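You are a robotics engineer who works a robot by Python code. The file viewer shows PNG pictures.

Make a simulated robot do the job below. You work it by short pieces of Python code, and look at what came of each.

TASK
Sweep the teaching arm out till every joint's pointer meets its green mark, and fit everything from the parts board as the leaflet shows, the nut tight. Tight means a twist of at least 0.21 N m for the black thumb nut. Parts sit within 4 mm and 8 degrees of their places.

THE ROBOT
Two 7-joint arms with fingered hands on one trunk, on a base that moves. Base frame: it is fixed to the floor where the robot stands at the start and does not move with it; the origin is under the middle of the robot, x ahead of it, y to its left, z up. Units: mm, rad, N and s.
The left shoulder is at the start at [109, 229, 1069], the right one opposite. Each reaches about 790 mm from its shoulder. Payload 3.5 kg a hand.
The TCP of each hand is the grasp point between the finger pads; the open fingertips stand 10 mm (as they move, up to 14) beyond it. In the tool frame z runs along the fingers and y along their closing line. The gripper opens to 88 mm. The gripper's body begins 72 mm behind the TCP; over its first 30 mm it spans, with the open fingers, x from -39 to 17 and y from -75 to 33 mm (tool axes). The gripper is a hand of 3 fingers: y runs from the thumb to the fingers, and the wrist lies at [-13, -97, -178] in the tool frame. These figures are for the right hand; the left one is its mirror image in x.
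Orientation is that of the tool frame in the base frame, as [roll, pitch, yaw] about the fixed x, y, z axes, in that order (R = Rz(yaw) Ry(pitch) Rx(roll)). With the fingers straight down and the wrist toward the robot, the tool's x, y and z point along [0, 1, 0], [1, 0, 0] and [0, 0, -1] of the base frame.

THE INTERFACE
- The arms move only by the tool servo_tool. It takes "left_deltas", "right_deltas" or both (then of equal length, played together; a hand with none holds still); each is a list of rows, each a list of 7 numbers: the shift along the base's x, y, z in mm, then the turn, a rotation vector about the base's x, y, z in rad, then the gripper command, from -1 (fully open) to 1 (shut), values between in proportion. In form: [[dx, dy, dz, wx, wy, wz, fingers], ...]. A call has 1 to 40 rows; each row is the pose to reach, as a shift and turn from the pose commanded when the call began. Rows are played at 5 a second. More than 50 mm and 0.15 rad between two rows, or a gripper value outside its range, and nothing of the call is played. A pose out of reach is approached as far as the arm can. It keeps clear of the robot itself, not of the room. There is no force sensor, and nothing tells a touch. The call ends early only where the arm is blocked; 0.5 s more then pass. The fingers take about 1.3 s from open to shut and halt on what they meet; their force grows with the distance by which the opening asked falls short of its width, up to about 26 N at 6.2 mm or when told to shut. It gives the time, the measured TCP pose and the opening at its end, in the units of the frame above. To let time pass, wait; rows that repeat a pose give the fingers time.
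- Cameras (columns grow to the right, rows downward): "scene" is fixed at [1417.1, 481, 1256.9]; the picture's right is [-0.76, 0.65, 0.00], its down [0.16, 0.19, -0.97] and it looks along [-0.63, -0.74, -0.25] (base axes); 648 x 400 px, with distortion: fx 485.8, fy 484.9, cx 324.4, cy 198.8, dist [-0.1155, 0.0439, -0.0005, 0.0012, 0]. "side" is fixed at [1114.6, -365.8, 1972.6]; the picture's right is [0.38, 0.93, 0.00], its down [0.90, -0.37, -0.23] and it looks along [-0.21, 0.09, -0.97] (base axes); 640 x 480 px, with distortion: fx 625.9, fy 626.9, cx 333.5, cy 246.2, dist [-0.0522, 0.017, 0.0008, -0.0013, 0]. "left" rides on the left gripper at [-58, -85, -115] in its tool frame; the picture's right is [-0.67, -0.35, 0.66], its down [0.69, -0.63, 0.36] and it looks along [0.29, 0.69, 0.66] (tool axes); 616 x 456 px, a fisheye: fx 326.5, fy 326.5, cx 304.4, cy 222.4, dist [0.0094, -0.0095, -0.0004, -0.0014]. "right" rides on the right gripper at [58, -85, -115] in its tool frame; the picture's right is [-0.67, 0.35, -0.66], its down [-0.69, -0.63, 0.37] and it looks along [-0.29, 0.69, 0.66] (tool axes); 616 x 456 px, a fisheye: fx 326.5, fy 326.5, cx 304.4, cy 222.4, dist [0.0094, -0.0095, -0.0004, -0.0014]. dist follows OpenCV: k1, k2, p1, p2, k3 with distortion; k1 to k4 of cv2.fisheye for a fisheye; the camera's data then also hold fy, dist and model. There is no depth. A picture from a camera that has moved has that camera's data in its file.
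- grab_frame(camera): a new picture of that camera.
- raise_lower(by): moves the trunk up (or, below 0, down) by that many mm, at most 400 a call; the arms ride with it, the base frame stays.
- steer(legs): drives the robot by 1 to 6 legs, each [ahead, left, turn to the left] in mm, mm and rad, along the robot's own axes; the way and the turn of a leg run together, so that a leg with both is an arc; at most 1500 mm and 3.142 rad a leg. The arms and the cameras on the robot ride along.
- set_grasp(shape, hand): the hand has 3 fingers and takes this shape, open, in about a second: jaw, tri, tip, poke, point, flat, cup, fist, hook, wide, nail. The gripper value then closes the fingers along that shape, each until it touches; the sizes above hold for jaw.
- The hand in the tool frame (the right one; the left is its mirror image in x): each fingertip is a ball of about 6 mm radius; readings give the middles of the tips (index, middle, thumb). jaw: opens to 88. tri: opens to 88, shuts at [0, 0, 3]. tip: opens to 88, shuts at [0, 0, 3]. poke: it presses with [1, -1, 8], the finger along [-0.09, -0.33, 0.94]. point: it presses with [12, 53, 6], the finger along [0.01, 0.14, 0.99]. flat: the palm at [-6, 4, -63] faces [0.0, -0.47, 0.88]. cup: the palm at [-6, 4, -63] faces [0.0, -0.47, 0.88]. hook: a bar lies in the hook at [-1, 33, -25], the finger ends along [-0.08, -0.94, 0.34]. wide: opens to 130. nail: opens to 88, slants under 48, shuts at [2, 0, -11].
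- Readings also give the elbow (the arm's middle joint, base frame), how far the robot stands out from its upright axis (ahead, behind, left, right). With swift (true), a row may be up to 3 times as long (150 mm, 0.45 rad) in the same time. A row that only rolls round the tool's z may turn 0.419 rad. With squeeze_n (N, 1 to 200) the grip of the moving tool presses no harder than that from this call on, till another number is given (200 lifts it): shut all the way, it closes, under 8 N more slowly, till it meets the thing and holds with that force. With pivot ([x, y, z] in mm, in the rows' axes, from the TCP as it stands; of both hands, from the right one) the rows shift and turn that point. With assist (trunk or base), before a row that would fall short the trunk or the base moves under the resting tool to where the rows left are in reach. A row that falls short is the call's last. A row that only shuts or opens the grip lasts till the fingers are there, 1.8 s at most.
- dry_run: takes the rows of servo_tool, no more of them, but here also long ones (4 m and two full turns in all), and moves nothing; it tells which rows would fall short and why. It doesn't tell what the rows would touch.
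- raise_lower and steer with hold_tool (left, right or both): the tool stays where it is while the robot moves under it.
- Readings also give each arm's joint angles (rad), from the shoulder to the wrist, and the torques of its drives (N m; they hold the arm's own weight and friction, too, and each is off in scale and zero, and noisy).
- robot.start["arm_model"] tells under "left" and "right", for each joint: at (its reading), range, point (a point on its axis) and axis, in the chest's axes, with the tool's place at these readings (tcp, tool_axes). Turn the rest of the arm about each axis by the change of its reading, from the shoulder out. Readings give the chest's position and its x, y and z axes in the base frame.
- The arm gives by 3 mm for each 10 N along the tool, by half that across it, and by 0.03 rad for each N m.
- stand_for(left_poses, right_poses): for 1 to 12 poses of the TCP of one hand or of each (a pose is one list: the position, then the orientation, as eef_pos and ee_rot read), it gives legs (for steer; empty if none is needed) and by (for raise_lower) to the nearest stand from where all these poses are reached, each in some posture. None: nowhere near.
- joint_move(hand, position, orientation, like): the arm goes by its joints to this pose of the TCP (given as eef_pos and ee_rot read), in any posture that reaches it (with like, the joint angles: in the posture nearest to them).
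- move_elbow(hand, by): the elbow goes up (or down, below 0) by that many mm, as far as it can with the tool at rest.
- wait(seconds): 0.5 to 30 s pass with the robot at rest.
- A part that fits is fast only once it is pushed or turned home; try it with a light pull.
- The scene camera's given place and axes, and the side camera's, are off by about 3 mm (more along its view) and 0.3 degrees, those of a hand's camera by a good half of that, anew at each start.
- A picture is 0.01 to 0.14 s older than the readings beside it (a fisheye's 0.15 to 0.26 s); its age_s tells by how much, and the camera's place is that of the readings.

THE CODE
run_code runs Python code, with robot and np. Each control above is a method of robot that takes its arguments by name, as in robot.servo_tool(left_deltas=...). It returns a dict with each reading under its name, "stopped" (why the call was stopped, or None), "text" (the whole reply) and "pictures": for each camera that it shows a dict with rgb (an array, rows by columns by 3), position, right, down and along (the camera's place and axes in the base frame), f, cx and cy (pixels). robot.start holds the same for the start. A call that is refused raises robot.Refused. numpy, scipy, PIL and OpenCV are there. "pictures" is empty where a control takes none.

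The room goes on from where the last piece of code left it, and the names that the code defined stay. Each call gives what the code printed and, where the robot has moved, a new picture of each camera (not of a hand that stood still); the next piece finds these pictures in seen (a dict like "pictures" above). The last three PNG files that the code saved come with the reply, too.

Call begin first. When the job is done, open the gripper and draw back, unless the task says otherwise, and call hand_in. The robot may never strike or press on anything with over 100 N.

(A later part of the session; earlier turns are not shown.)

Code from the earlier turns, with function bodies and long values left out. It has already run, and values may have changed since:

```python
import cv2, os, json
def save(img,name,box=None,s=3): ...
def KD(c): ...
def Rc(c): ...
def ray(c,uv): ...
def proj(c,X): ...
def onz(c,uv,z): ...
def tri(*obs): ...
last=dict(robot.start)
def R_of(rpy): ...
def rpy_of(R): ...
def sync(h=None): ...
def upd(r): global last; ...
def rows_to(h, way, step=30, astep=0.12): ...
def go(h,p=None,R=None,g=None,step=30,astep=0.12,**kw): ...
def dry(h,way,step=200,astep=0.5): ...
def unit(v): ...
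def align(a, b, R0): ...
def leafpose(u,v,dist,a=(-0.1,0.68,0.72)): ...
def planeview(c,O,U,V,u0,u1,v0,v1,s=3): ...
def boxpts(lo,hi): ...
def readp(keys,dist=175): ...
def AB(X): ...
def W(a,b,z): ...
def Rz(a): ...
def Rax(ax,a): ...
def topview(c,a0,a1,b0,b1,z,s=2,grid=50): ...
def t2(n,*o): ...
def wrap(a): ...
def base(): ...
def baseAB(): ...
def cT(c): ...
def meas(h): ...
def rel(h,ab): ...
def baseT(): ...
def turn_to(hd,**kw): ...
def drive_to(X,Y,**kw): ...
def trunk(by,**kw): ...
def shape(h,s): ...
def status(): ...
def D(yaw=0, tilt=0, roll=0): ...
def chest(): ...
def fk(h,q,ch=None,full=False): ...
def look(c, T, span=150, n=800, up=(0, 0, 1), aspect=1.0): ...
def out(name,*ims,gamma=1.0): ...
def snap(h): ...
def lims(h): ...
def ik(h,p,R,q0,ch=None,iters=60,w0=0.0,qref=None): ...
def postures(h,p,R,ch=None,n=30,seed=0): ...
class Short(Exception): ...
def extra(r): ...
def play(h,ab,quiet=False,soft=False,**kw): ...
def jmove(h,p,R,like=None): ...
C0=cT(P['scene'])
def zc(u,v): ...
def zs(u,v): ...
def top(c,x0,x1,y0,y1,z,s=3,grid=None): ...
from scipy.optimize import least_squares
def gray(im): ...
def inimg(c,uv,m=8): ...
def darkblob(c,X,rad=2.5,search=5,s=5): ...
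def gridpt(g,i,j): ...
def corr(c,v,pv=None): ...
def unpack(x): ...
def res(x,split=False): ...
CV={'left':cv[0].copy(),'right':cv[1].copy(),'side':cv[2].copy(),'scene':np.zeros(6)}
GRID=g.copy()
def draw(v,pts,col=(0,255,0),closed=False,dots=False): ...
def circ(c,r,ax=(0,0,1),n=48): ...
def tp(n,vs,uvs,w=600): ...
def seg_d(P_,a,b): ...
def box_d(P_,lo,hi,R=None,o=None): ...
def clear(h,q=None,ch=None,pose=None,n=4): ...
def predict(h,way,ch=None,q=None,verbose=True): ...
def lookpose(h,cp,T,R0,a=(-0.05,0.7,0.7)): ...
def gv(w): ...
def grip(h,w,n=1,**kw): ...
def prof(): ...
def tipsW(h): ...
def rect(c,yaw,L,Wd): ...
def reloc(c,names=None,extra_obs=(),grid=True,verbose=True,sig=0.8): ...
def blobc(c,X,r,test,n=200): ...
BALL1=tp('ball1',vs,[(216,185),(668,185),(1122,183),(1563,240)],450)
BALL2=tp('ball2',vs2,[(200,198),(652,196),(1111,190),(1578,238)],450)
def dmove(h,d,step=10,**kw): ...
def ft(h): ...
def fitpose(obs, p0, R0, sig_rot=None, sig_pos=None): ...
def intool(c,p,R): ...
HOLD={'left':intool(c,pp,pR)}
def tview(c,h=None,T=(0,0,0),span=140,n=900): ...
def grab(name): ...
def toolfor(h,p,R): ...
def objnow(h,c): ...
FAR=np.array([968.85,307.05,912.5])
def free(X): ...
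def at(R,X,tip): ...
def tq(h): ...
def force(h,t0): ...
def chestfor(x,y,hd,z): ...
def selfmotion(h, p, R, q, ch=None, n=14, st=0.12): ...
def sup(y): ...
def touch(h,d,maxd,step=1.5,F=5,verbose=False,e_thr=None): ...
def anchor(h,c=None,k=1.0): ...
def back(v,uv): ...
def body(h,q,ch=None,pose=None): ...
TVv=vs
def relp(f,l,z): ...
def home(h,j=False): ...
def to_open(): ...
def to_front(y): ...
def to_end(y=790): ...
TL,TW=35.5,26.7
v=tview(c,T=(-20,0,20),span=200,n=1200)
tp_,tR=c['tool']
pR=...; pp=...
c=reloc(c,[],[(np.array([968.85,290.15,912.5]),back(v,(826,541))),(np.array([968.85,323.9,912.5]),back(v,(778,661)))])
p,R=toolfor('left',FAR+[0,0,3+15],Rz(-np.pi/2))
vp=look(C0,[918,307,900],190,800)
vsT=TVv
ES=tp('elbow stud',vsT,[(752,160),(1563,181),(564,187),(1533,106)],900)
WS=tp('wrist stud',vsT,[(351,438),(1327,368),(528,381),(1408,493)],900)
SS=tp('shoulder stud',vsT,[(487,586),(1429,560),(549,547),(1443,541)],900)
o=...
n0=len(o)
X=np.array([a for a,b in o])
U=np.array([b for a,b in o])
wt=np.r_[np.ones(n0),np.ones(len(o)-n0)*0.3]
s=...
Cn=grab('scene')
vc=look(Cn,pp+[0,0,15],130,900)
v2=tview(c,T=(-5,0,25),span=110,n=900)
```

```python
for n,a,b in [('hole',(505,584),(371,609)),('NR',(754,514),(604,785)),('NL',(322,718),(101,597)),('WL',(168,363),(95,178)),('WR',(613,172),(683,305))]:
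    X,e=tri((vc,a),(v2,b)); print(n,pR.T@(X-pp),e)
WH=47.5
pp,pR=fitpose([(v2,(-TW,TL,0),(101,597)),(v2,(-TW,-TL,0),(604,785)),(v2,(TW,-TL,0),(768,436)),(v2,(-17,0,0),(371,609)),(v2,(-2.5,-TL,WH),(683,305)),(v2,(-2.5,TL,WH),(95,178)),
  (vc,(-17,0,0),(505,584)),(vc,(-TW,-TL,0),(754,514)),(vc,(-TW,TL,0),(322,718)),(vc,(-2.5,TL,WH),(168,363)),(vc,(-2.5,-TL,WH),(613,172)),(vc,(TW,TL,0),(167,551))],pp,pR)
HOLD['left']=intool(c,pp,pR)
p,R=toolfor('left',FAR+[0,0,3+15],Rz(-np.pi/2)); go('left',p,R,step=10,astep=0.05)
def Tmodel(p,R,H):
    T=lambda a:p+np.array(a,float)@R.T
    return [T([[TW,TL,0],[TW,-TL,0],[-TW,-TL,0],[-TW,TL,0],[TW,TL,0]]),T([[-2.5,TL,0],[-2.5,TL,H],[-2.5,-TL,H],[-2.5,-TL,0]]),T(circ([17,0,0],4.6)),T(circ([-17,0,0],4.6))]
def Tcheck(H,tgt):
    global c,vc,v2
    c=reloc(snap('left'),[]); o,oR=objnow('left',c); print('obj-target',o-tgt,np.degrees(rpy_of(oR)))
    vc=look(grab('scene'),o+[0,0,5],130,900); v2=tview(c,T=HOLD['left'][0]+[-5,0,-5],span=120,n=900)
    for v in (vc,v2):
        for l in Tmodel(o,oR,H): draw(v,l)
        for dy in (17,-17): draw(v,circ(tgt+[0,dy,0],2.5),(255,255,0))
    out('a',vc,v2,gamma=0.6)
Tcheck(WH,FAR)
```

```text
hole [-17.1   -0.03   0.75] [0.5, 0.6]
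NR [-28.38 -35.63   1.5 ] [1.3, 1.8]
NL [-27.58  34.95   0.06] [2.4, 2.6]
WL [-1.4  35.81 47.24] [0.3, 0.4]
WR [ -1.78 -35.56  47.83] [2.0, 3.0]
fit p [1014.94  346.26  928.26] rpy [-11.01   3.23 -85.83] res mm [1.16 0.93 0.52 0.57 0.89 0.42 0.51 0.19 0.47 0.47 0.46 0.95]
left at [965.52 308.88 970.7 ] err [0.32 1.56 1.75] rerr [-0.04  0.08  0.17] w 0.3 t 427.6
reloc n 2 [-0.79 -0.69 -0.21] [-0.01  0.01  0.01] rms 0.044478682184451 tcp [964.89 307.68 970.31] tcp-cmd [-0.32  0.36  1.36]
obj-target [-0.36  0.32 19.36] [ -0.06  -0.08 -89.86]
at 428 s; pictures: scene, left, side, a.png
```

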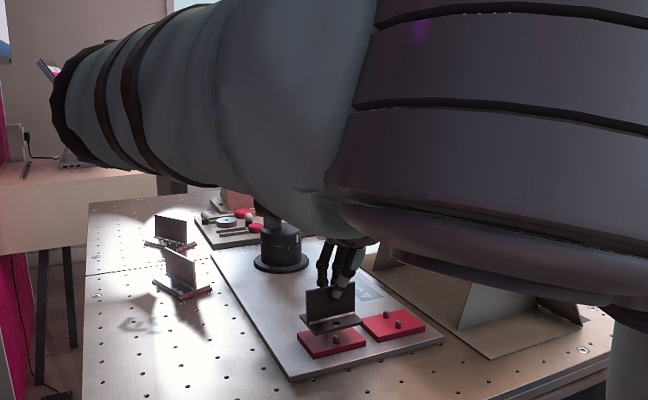

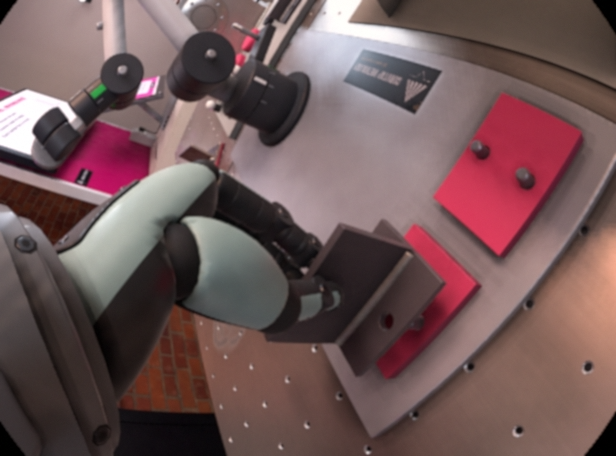

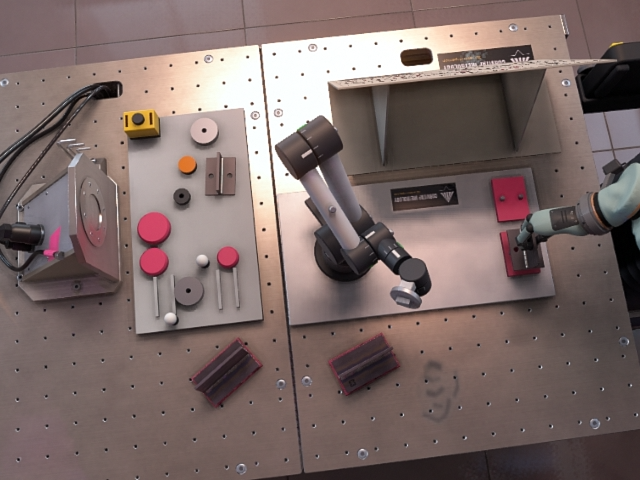

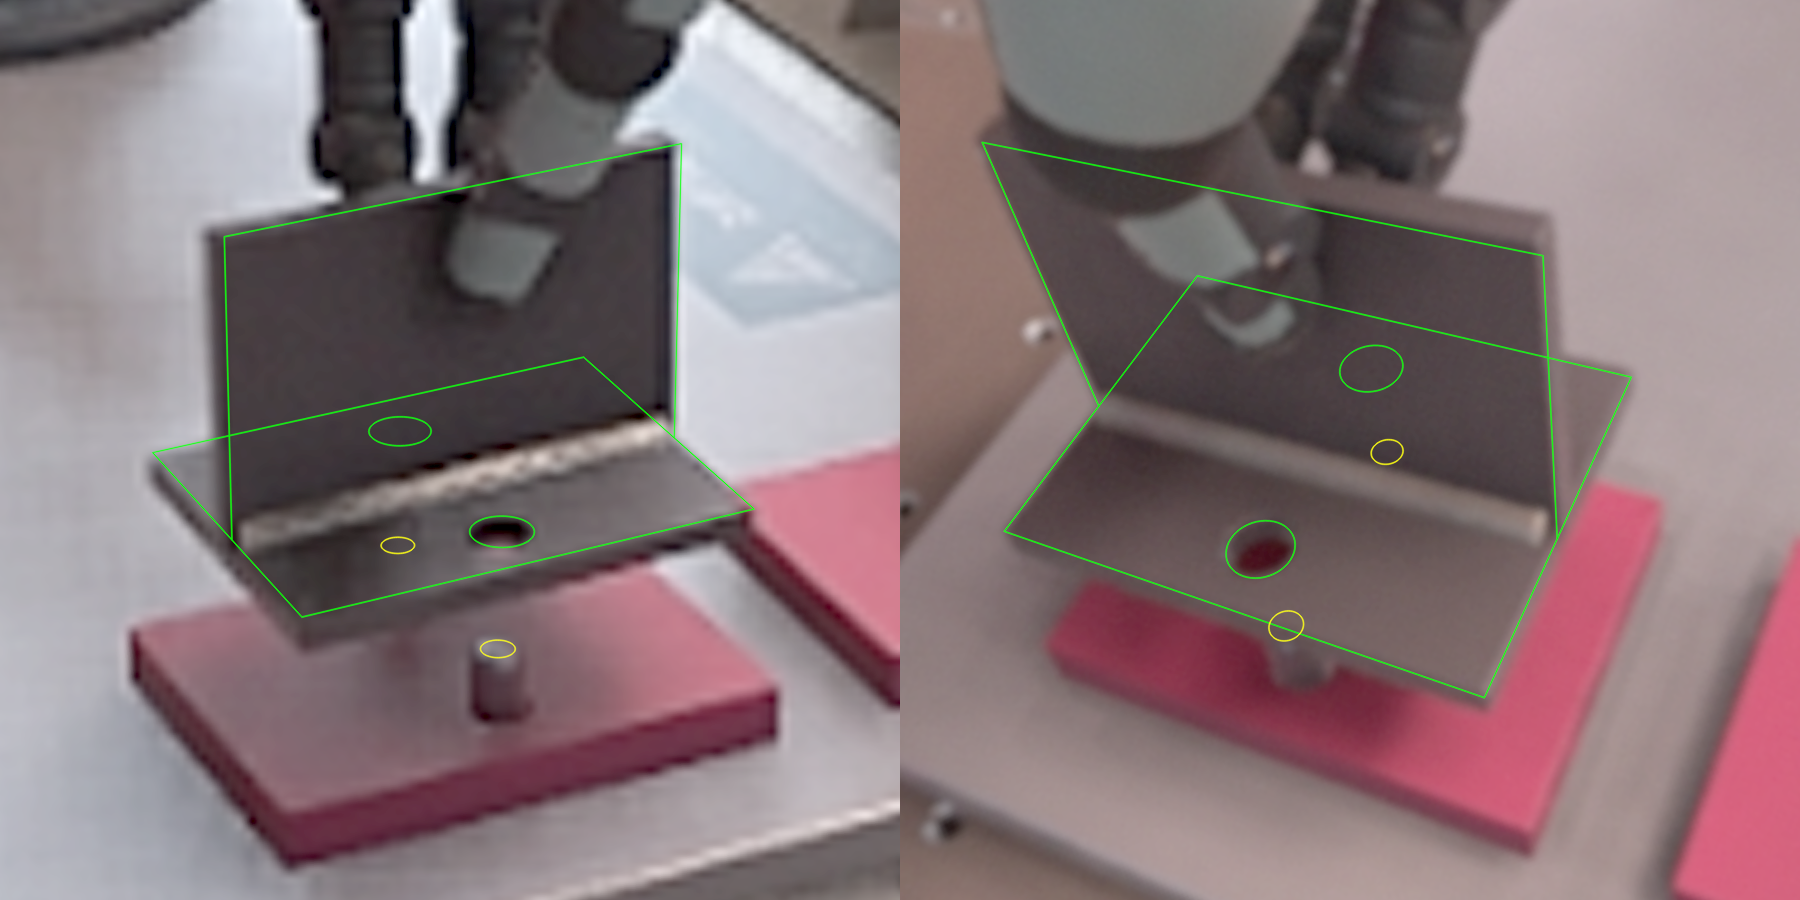

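```python
dmove('left',[0.3,-0.2,-12],step=4)
touch('left',[0,0,-1],18,step=1.5,F=5,verbose=True)
Tcheck(WH,FAR)
```

```text
left at [965.92 307.12 957.4 ] err [0.42 0.   0.45] rerr [-0.09  0.2   0.21] w 0.9 t 429.2
touch [(1.5, 0.3, 2.1), (3.0, -1.3, 2.6), (4.5, 1.9, 0.6), (6.0, 3.3, 1.7), (7.5, 8.0, 3.4)] at [965.96 305.89 953.3 ]
reloc n 2 [-1.22 -0.48  0.03] [-0.01  0.01  0.02] rms 0.09976830839725538 tcp [965.04 305.05 953.08] tcp-cmd [-0.46 -2.07  3.63]
obj-target [-0.21 -2.35  2.12] [ -0.07  -0.13 -89.85]
at 432 s; pictures: scene, left, side, a.png
```

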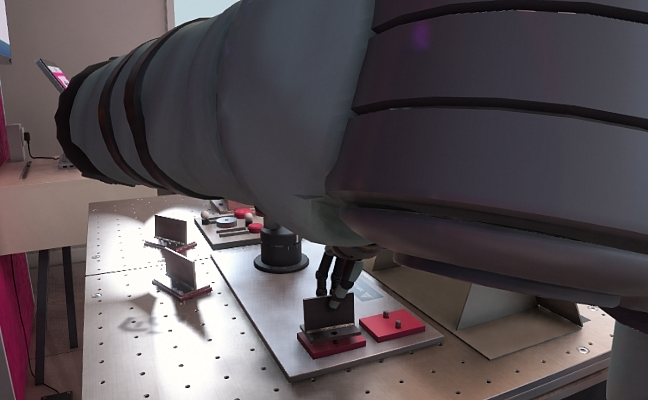

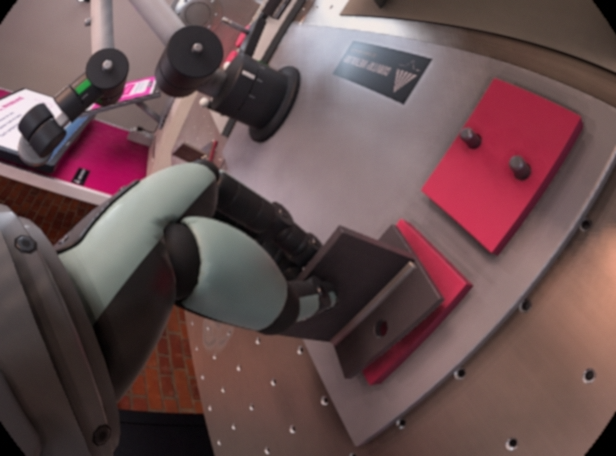

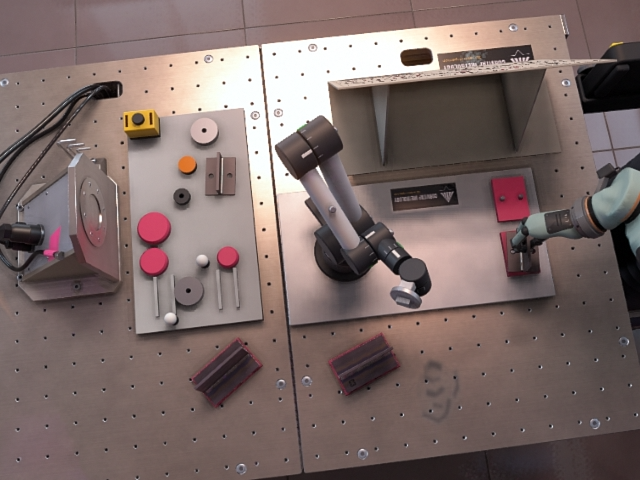

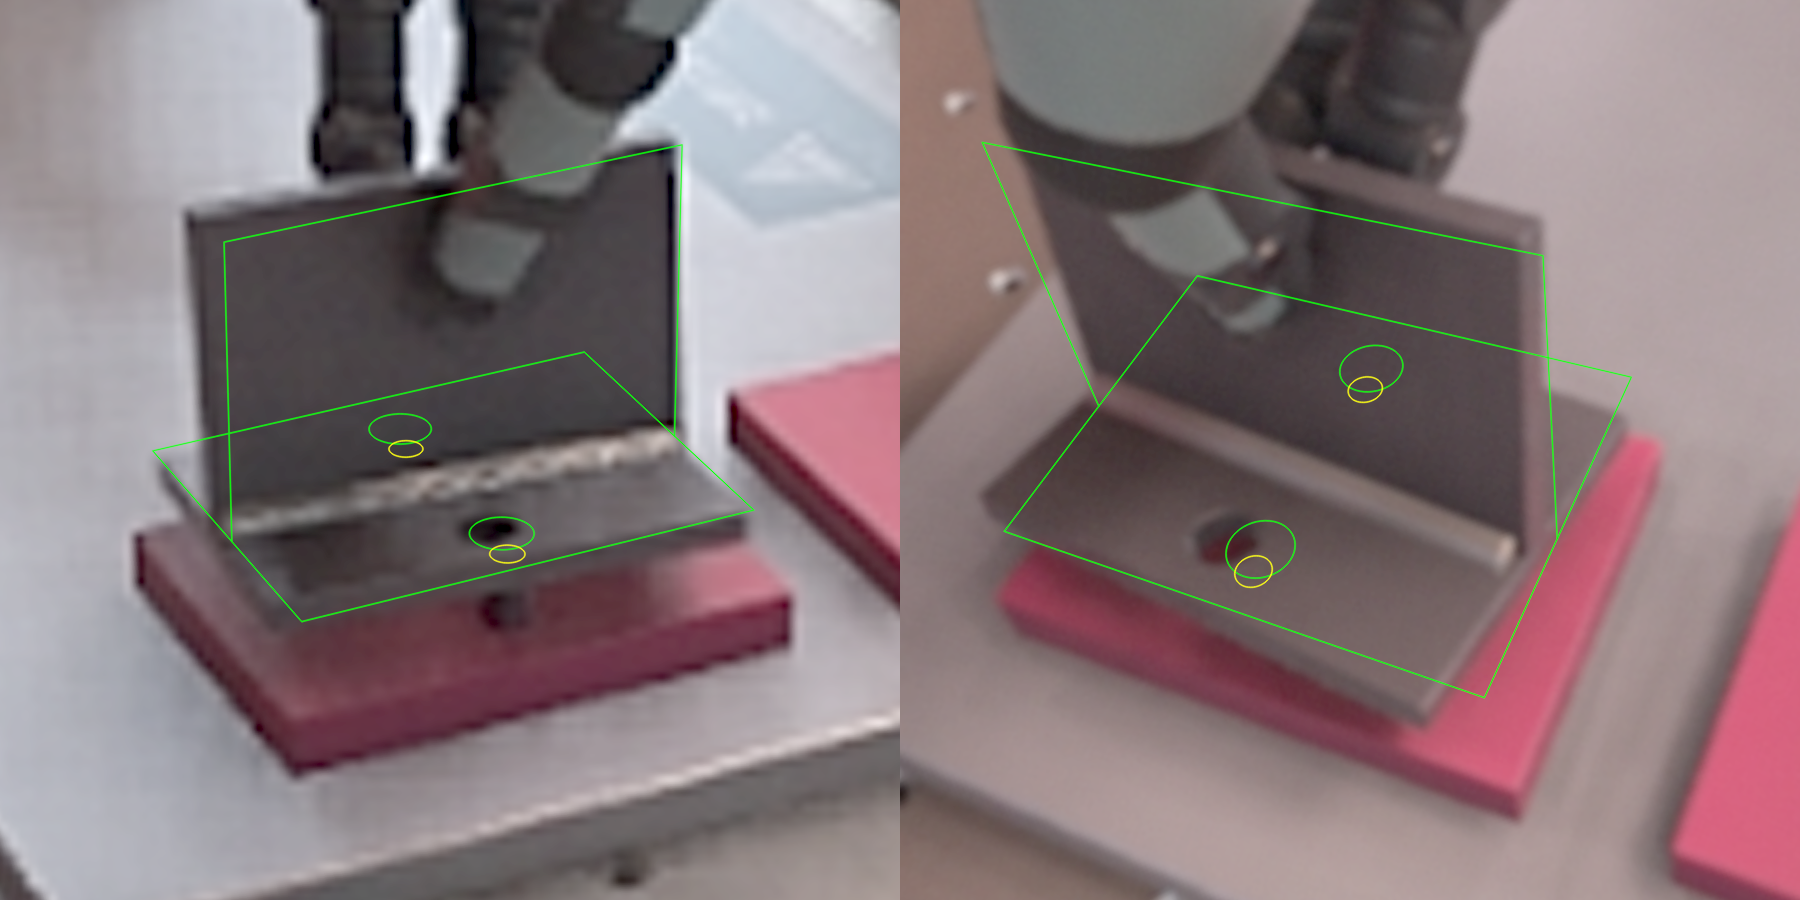

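```python
dmove('left',[0,0,10],step=4); grip('left',0,2,squeeze_n=10); upd(robot.wait(seconds=2)); ft('left')
Tcheck(WH,FAR)
```

```text
left at [964.88 307.14 961.6 ] err [-0.63  0.02  2.15] rerr [-0.04  0.14  0.11] w 1.2 t 433.4
left at [965.11 306.68 961.7 ] err [-0.39 -0.44  2.25] rerr [ 0.01 -0.04  0.12] w 1.0 t 434.3
left tips [[-4.2, 8.3, 4.4], [8.2, 7.9, 2.8], [0.2, -5.6, 2.0]] w 0.7 tq [18.68, 4.99, 5.42, 0.75, -0.45, -0.25, 0.06]
reloc n 2 [-0.49  0.36 -0.18] [0.   0.01 0.01] rms 0.07855487142417868 tcp [965.48 306.54 960.82] tcp-cmd [-0.03 -0.58  1.38]
obj-target [ 0.26 -0.76  9.87] [ -0.01   0.01 -89.87]
at 437 s; pictures: scene, left, side, a.png
```

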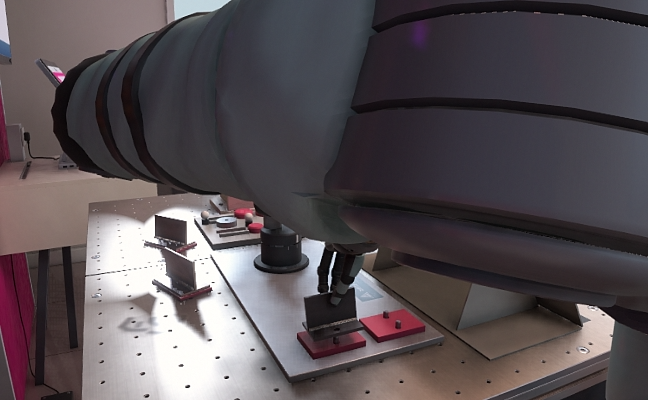

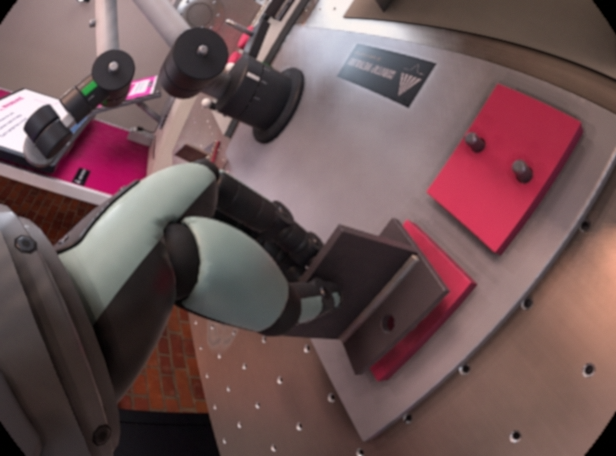

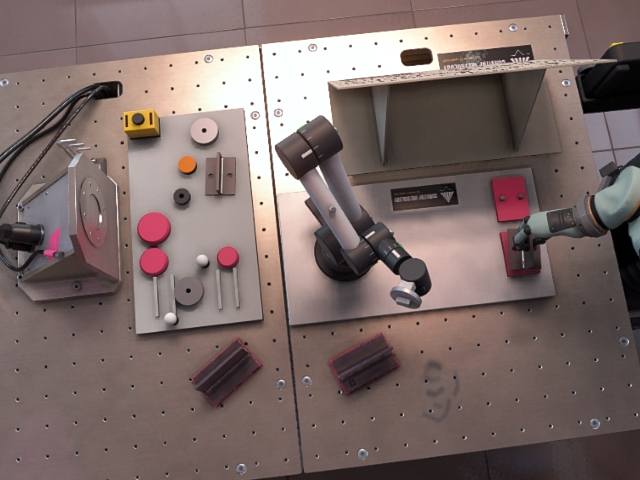

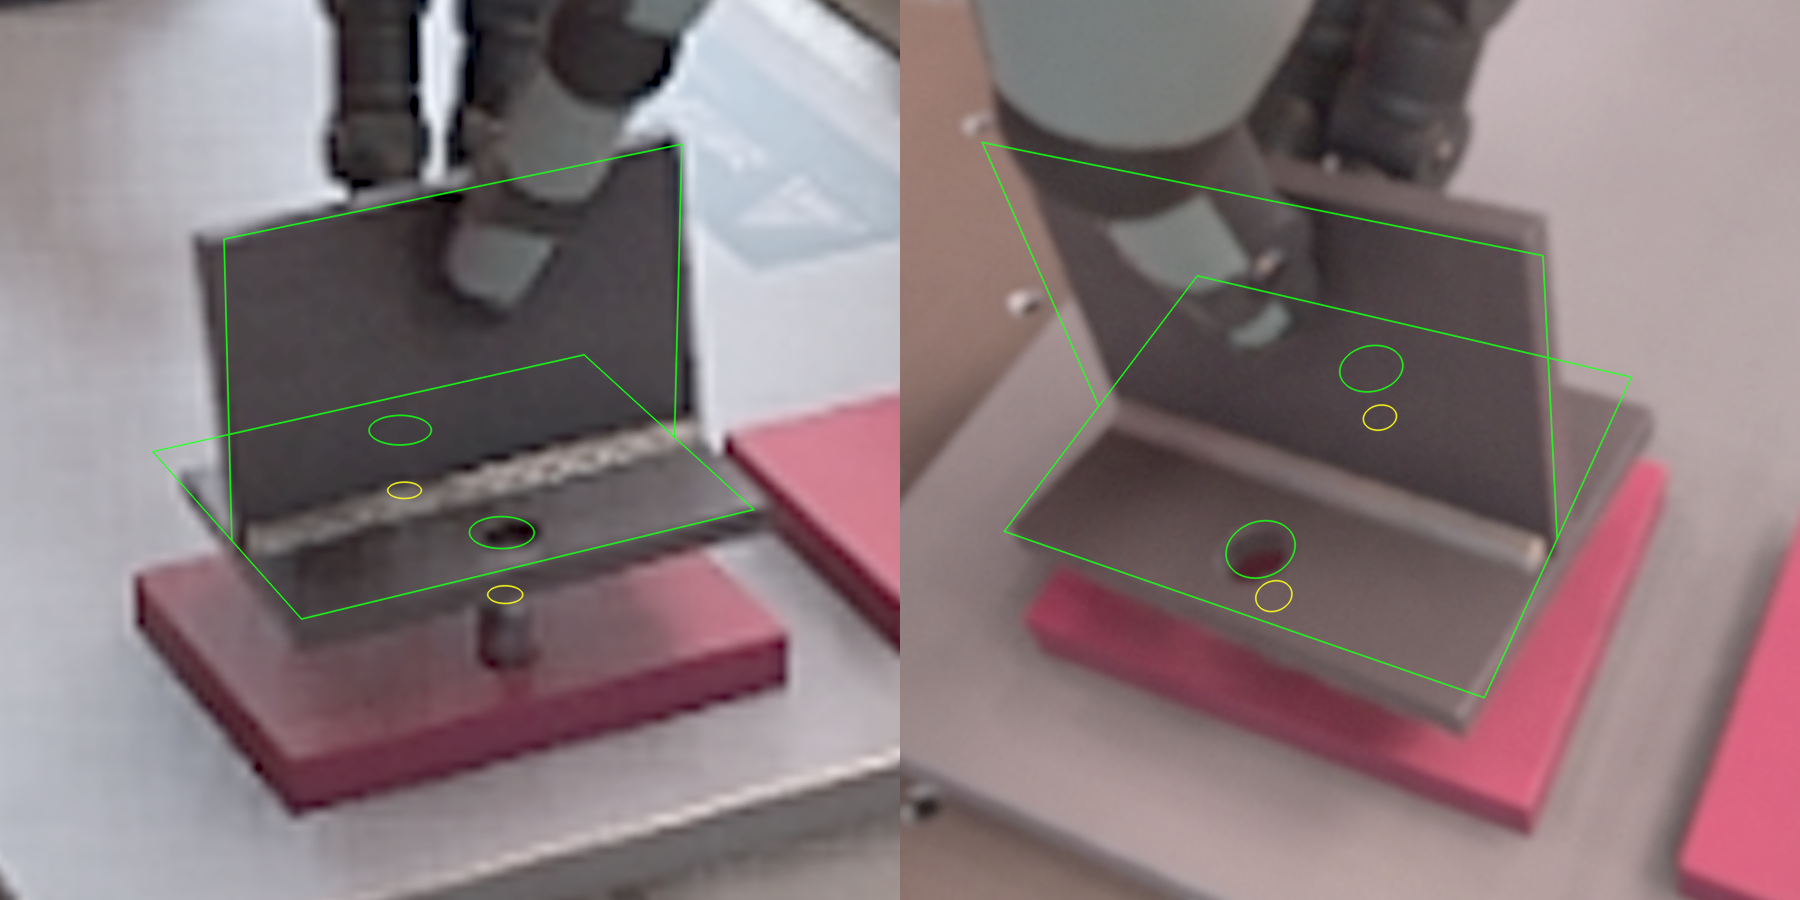

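```python
ims=[]
for i in range(6):
    r=upd(robot.wait(seconds=0.7)); cc=grab('left'); ims.append(cv2.resize(cc['rgb'][190:400,250:470],None,fx=2.7,fy=2.7,interpolation=cv2.INTER_CUBIC)); print(last['time'],last['left_grip_width'],last['left_fingertips'])
out('a',np.vstack([np.hstack(ims[:3]),np.hstack(ims[3:])]),gamma=0.6)
print([round(float(np.abs(gray(ims[i])-gray(ims[0])).mean()),2) for i in range(6)])
```

```text
437.5 2.5 [[-6.6, 7.4, 3.9], [8.2, 7.9, 2.8], [0.3, -6.9, 1.9]]
438.2 2.5 [[-6.6, 7.4, 3.9], [8.2, 7.9, 2.8], [0.3, -6.9, 1.9]]
438.9 1.3 [[-6.6, 7.4, 3.9], [8.2, 7.9, 2.8], [0.5, -4.9, 1.6]]
439.6 1.3 [[-6.6, 7.4, 3.9], [8.2, 7.9, 2.8], [0.5, -4.9, 1.6]]
440.3 1.5 [[-6.6, 7.4, 3.9], [8.2, 7.9, 2.8], [0.7, -6.2, 2.2]]
441.0 1.5 [[-6.6, 7.4, 3.9], [8.1, 7.2, 2.6], [-1.2, -5.8, 2.4]]
[0.0, 0.88, 1.98, 2.99, 6.52, 3.68]
at 441 s; pictures: scene, side, a.png
```

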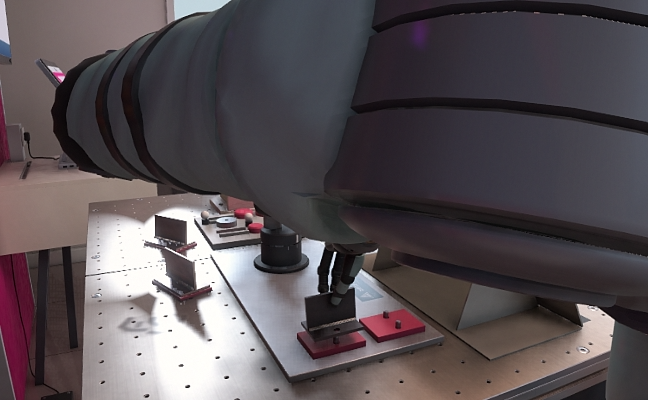

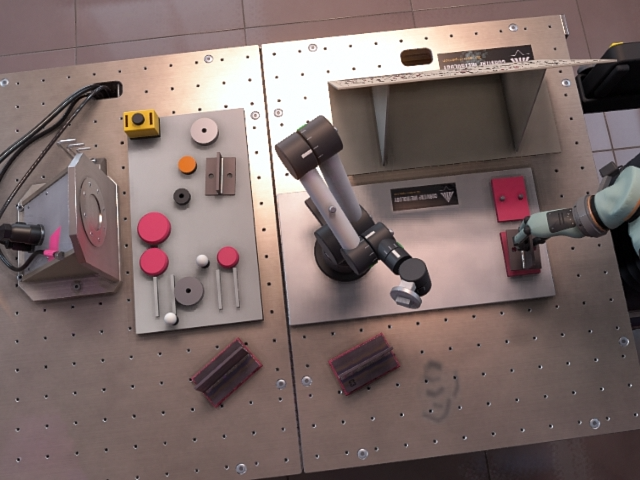

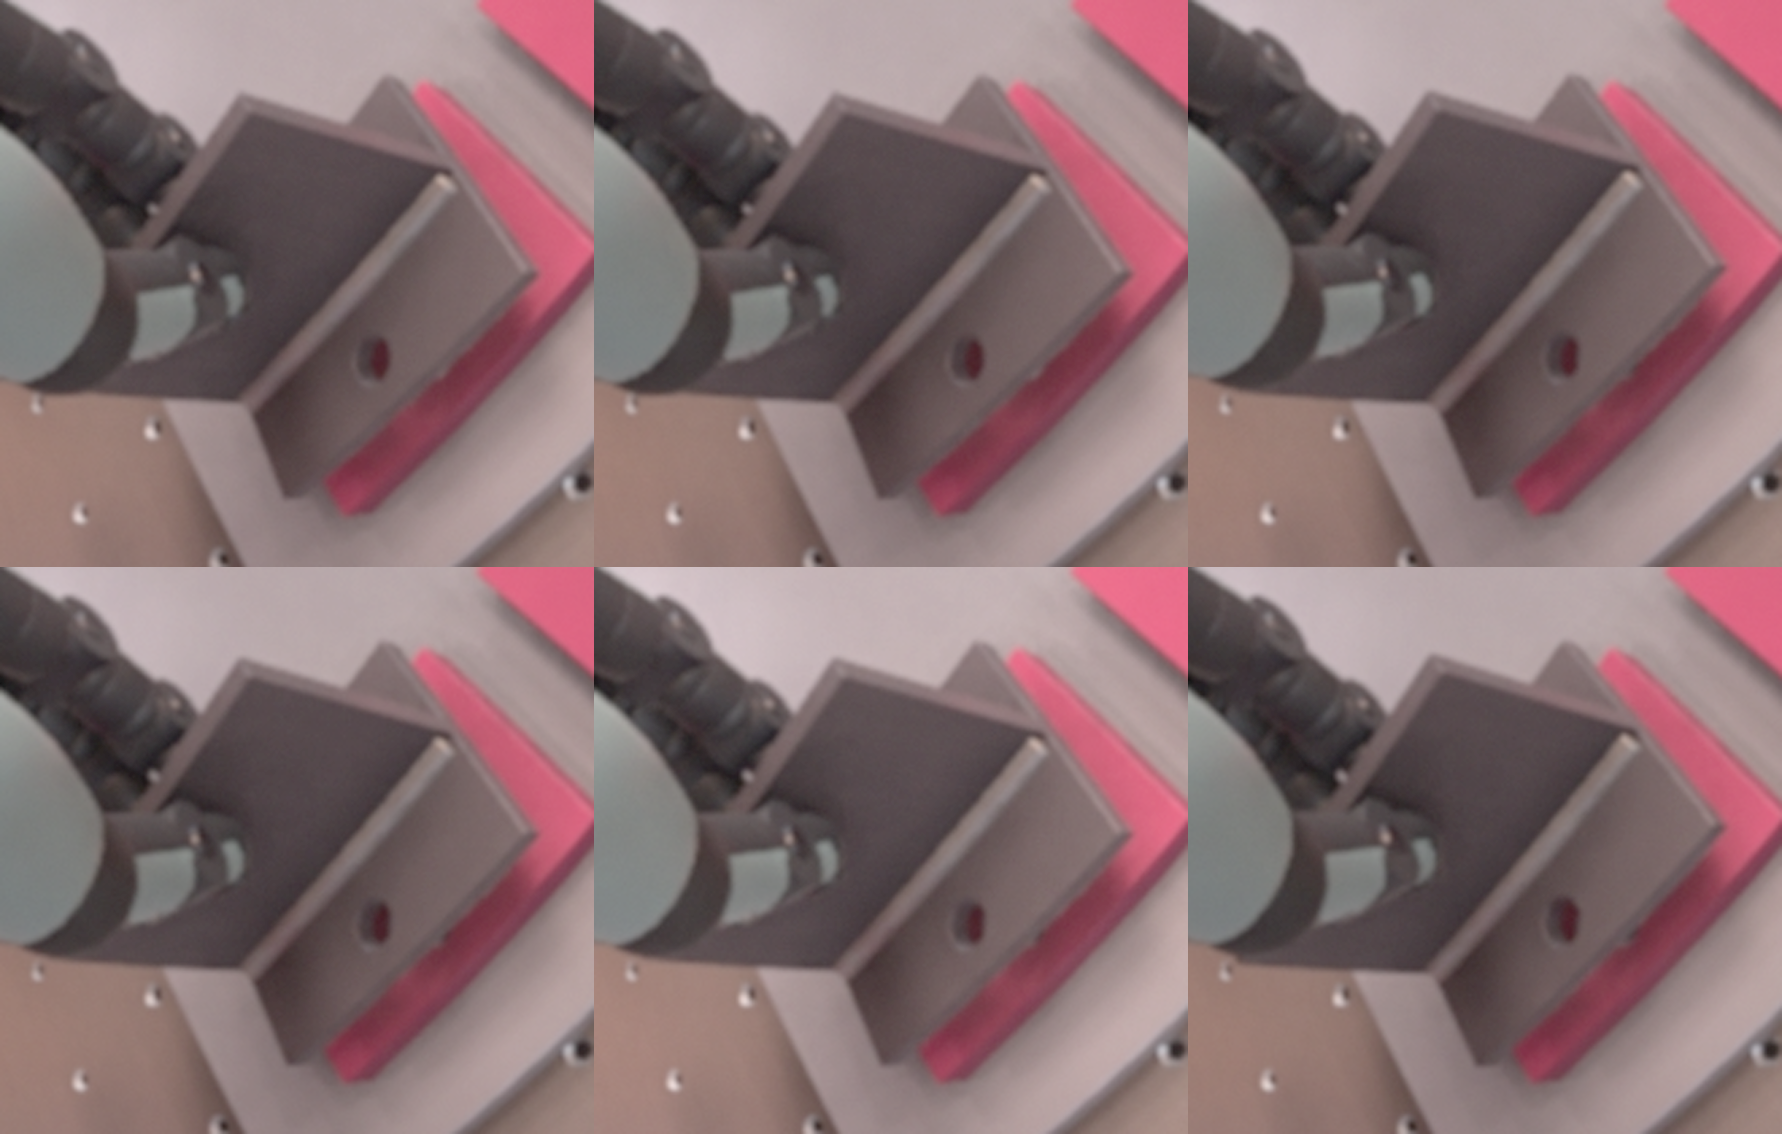

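```python
def Tviews(tgt):
    global c,vc,v2
    c=reloc(grab('left'),[]); o,oR=objnow('left',c)
    vc=look(grab('scene'),o+[0,0,5],130,900); v2=tview(c,T=HOLD['left'][0]+[-5,0,-5],span=120,n=900)
    out('a',vc,v2,gamma=0.6)
Tviews(FAR)
```

```text
reloc n 2 [-0.51  0.35 -0.15] [0.   0.01 0.01] rms 0.06432525693039462 tcp [965.46 306.53 960.85] tcp-cmd [-0.05 -0.59  1.41]
at 441 s; pictures: a.png
```

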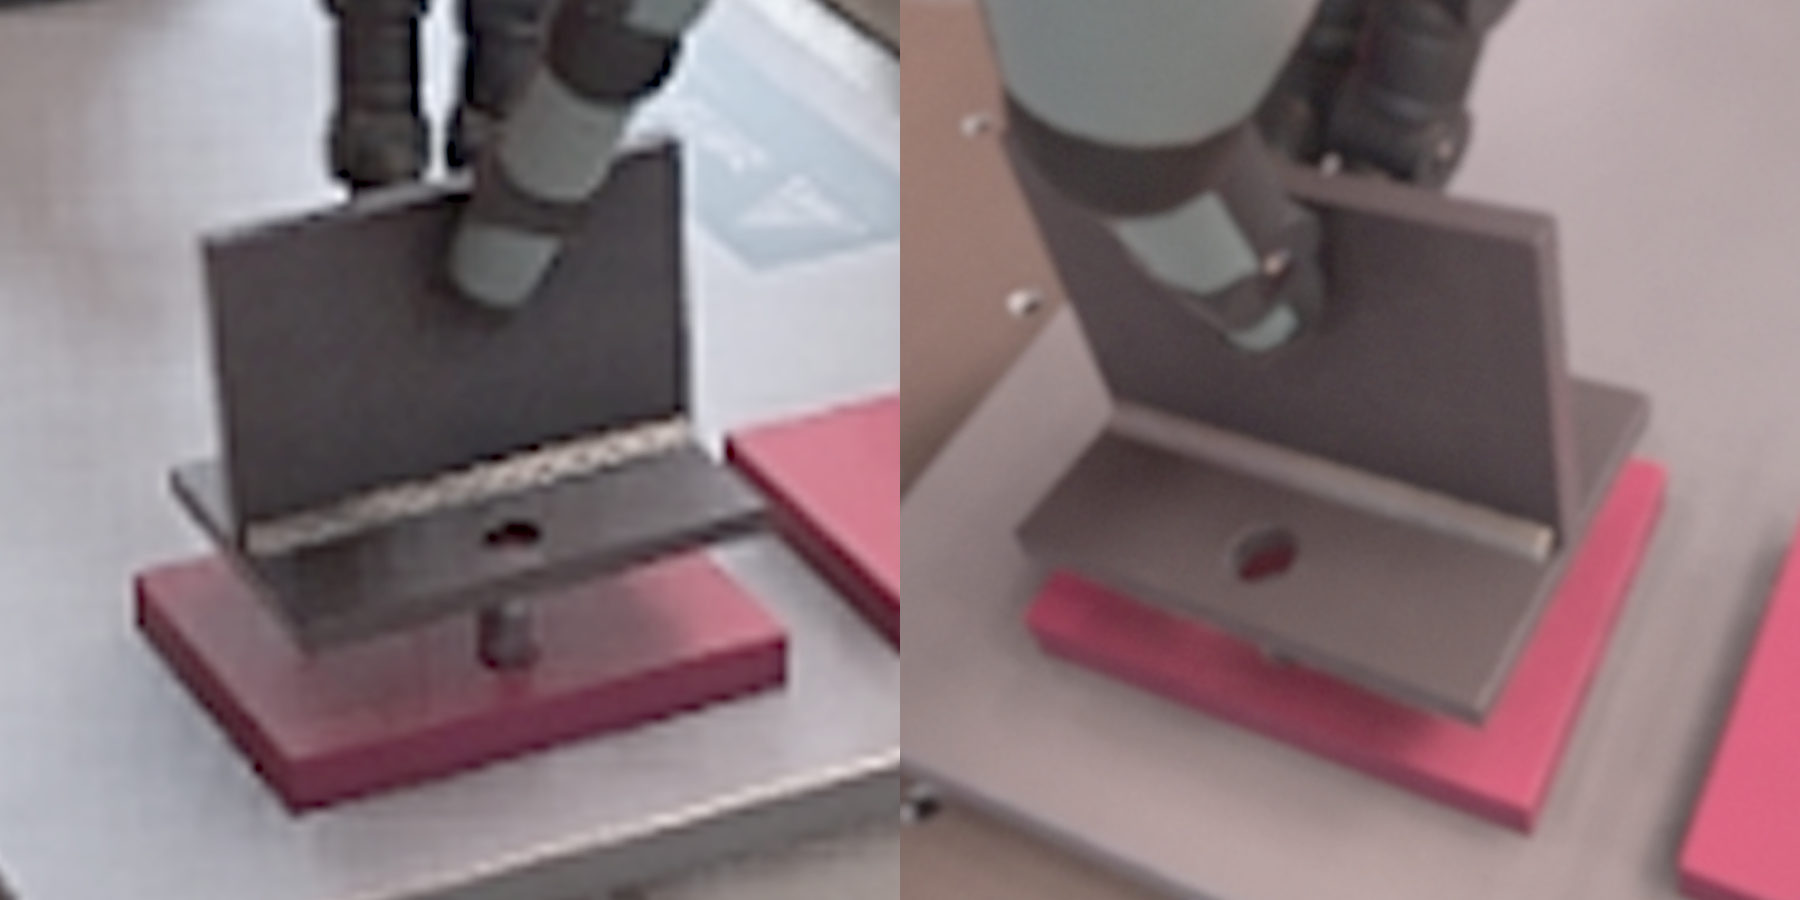

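```python
o,oR=objnow('left',c)
pp,pR=fitpose([(v2,(-TW,TL,0),(113,530)),(v2,(-TW,-TL,0),(578,709)),(v2,(TW,-TL,0),(746,393)),(v2,(-17,0,0),(364,553)),(v2,(-2.5,-TL,WH+0.5),(635,246)),
  (vc,(-17,0,0),(511,535)),(vc,(-TW,-TL,0),(767,508)),(vc,(-TW,TL,0),(302,627)),(vc,(-2.5,TL,WH+0.5),(212,247)),(vc,(-2.5,-TL,WH+0.5),(678,146)),(vc,(TW,TL,0),(172,468))],o,oR)
HOLD['left']=intool(c,pp,pR); anchor('left',c,0.8)
p,R=toolfor('left',FAR+[0,0,4+2],Rz(-np.pi/2))
play('left',rows_to('left',[(p,R),(p,R),(p+[0,0,-6],R)],3,0.05))
Tcheck(WH,FAR)
```

```text
fit p [967.39 306.92 921.21] rpy [ -2.7    2.22 -92.64] res mm [0.64 0.15 0.46 0.47 0.39 0.35 0.57 0.2  0.12 0.99 0.33]
left at [965.41 307.81 952.5 ] err [ 0.34 -0.29  0.5 ] rerr [ 0.23  0.01 -0.21] w 1.5 t 442.2
reloc n 1 [-1.04 -0.28 -0.14] [-0.01  0.01  0.02] rms 0.05381704846775166 tcp [964.67 307.47 951.52] tcp-cmd [-0.41 -0.63 -0.49]
obj-target [-0.39 -0.44 -0.49] [  0.03   0.28 -90.2 ]
at 443 s; pictures: scene, left, side, a.png
```

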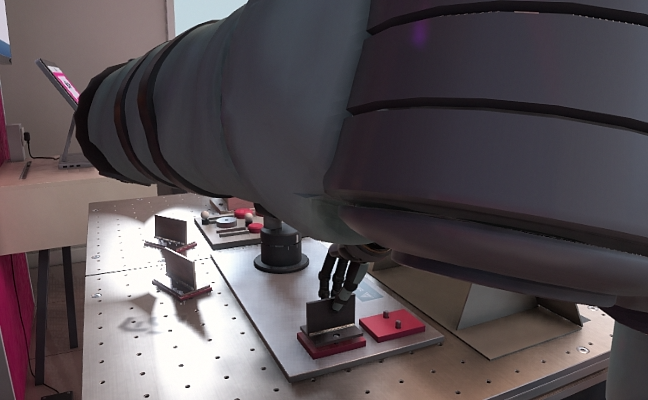

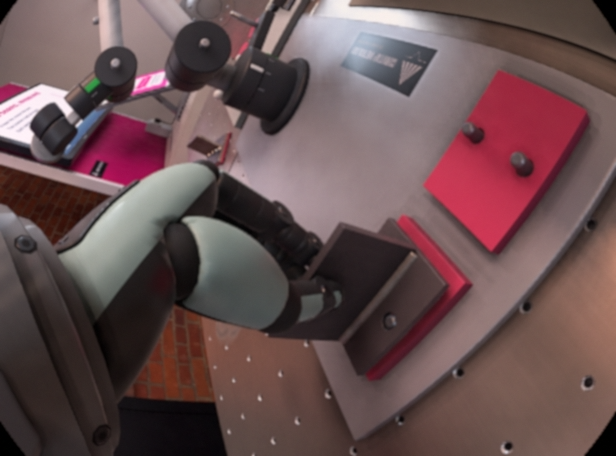

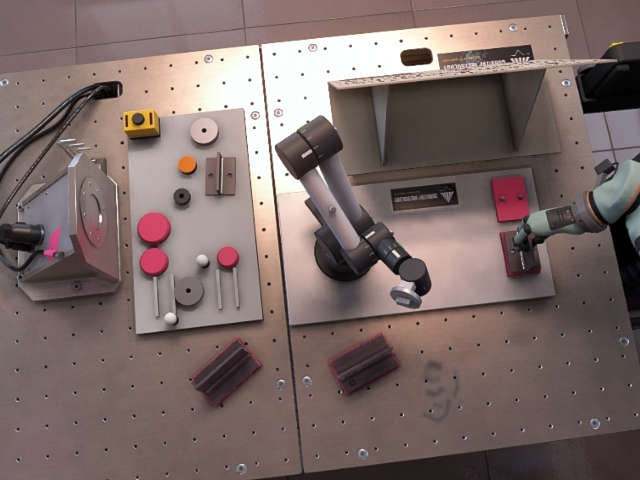

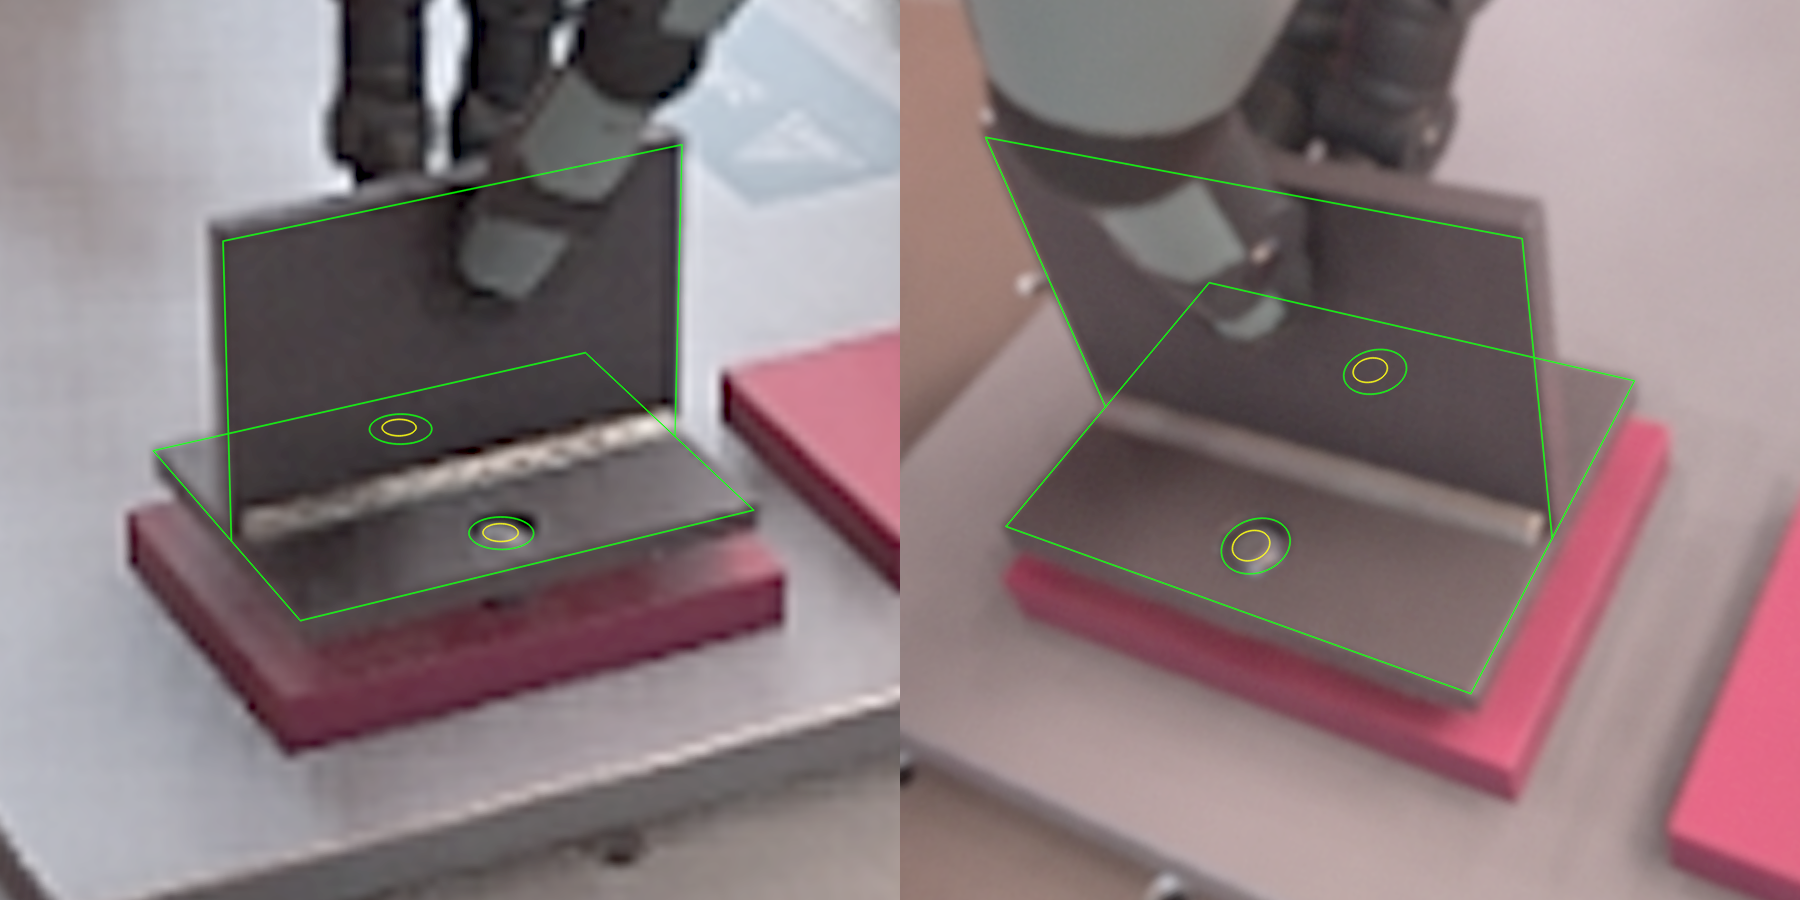

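```python
touch('left',[0,0,-1],10.5,step=1.5,F=4,verbose=True)
c=snap('left'); o,oR=objnow('left',c); print(o-FAR)
if (o-FAR)[2]<-5:
    grip('left',30,2); dmove('left',[0,0,40],step=10); go('left',[1020,330,1010],D(-90))
    c=reloc(snap('left'),[]); vs=[look(c,FAR,130,900),look(grab('scene'),FAR,130,900)]
    for v in vs:
        for l in Tmodel(FAR+[0,0,-7],Rz(-np.pi/2),WH+0.5): draw(v,l)
    out('a',*vs,gamma=0.6)
```

```text
touch [(1.5, 1.6, -1.5), (3.0, 2.1, -1.1), (4.5, 0.2, 1.0), (6.0, 1.1, -1.1), (7.5, 4.9, 0.0), (9.0, 7.3, 1.4)] at [966.13 308.22 944.9 ]
[ 0.42 -0.14 -6.43]
left at [964.37 309.28 944.9 ] err [-0.7   1.18  1.9 ] rerr [ 0.18 -0.05 -0.11] w 28.8 t 448.0
left at [964.02 307.21 982.9 ] err [-1.05 -0.89 -0.1 ] rerr [ 0.18 -0.05 -0.11] w 28.8 t 449.2
left at [1019.14  330.18 1010.2 ] err [-0.86  0.18  0.2 ] rerr [-0.15 -0.11 -0.27] w 28.8 t 450.4
reloc n 10 [-0.35  0.18 -0.52] [0.09 0.02 0.14] rms 0.21138646498774208 tcp [1020.23  330.29 1009.51] tcp-cmd [ 0.23  0.29 -0.49]
at 451 s; pictures: scene, left, side, a.png
```

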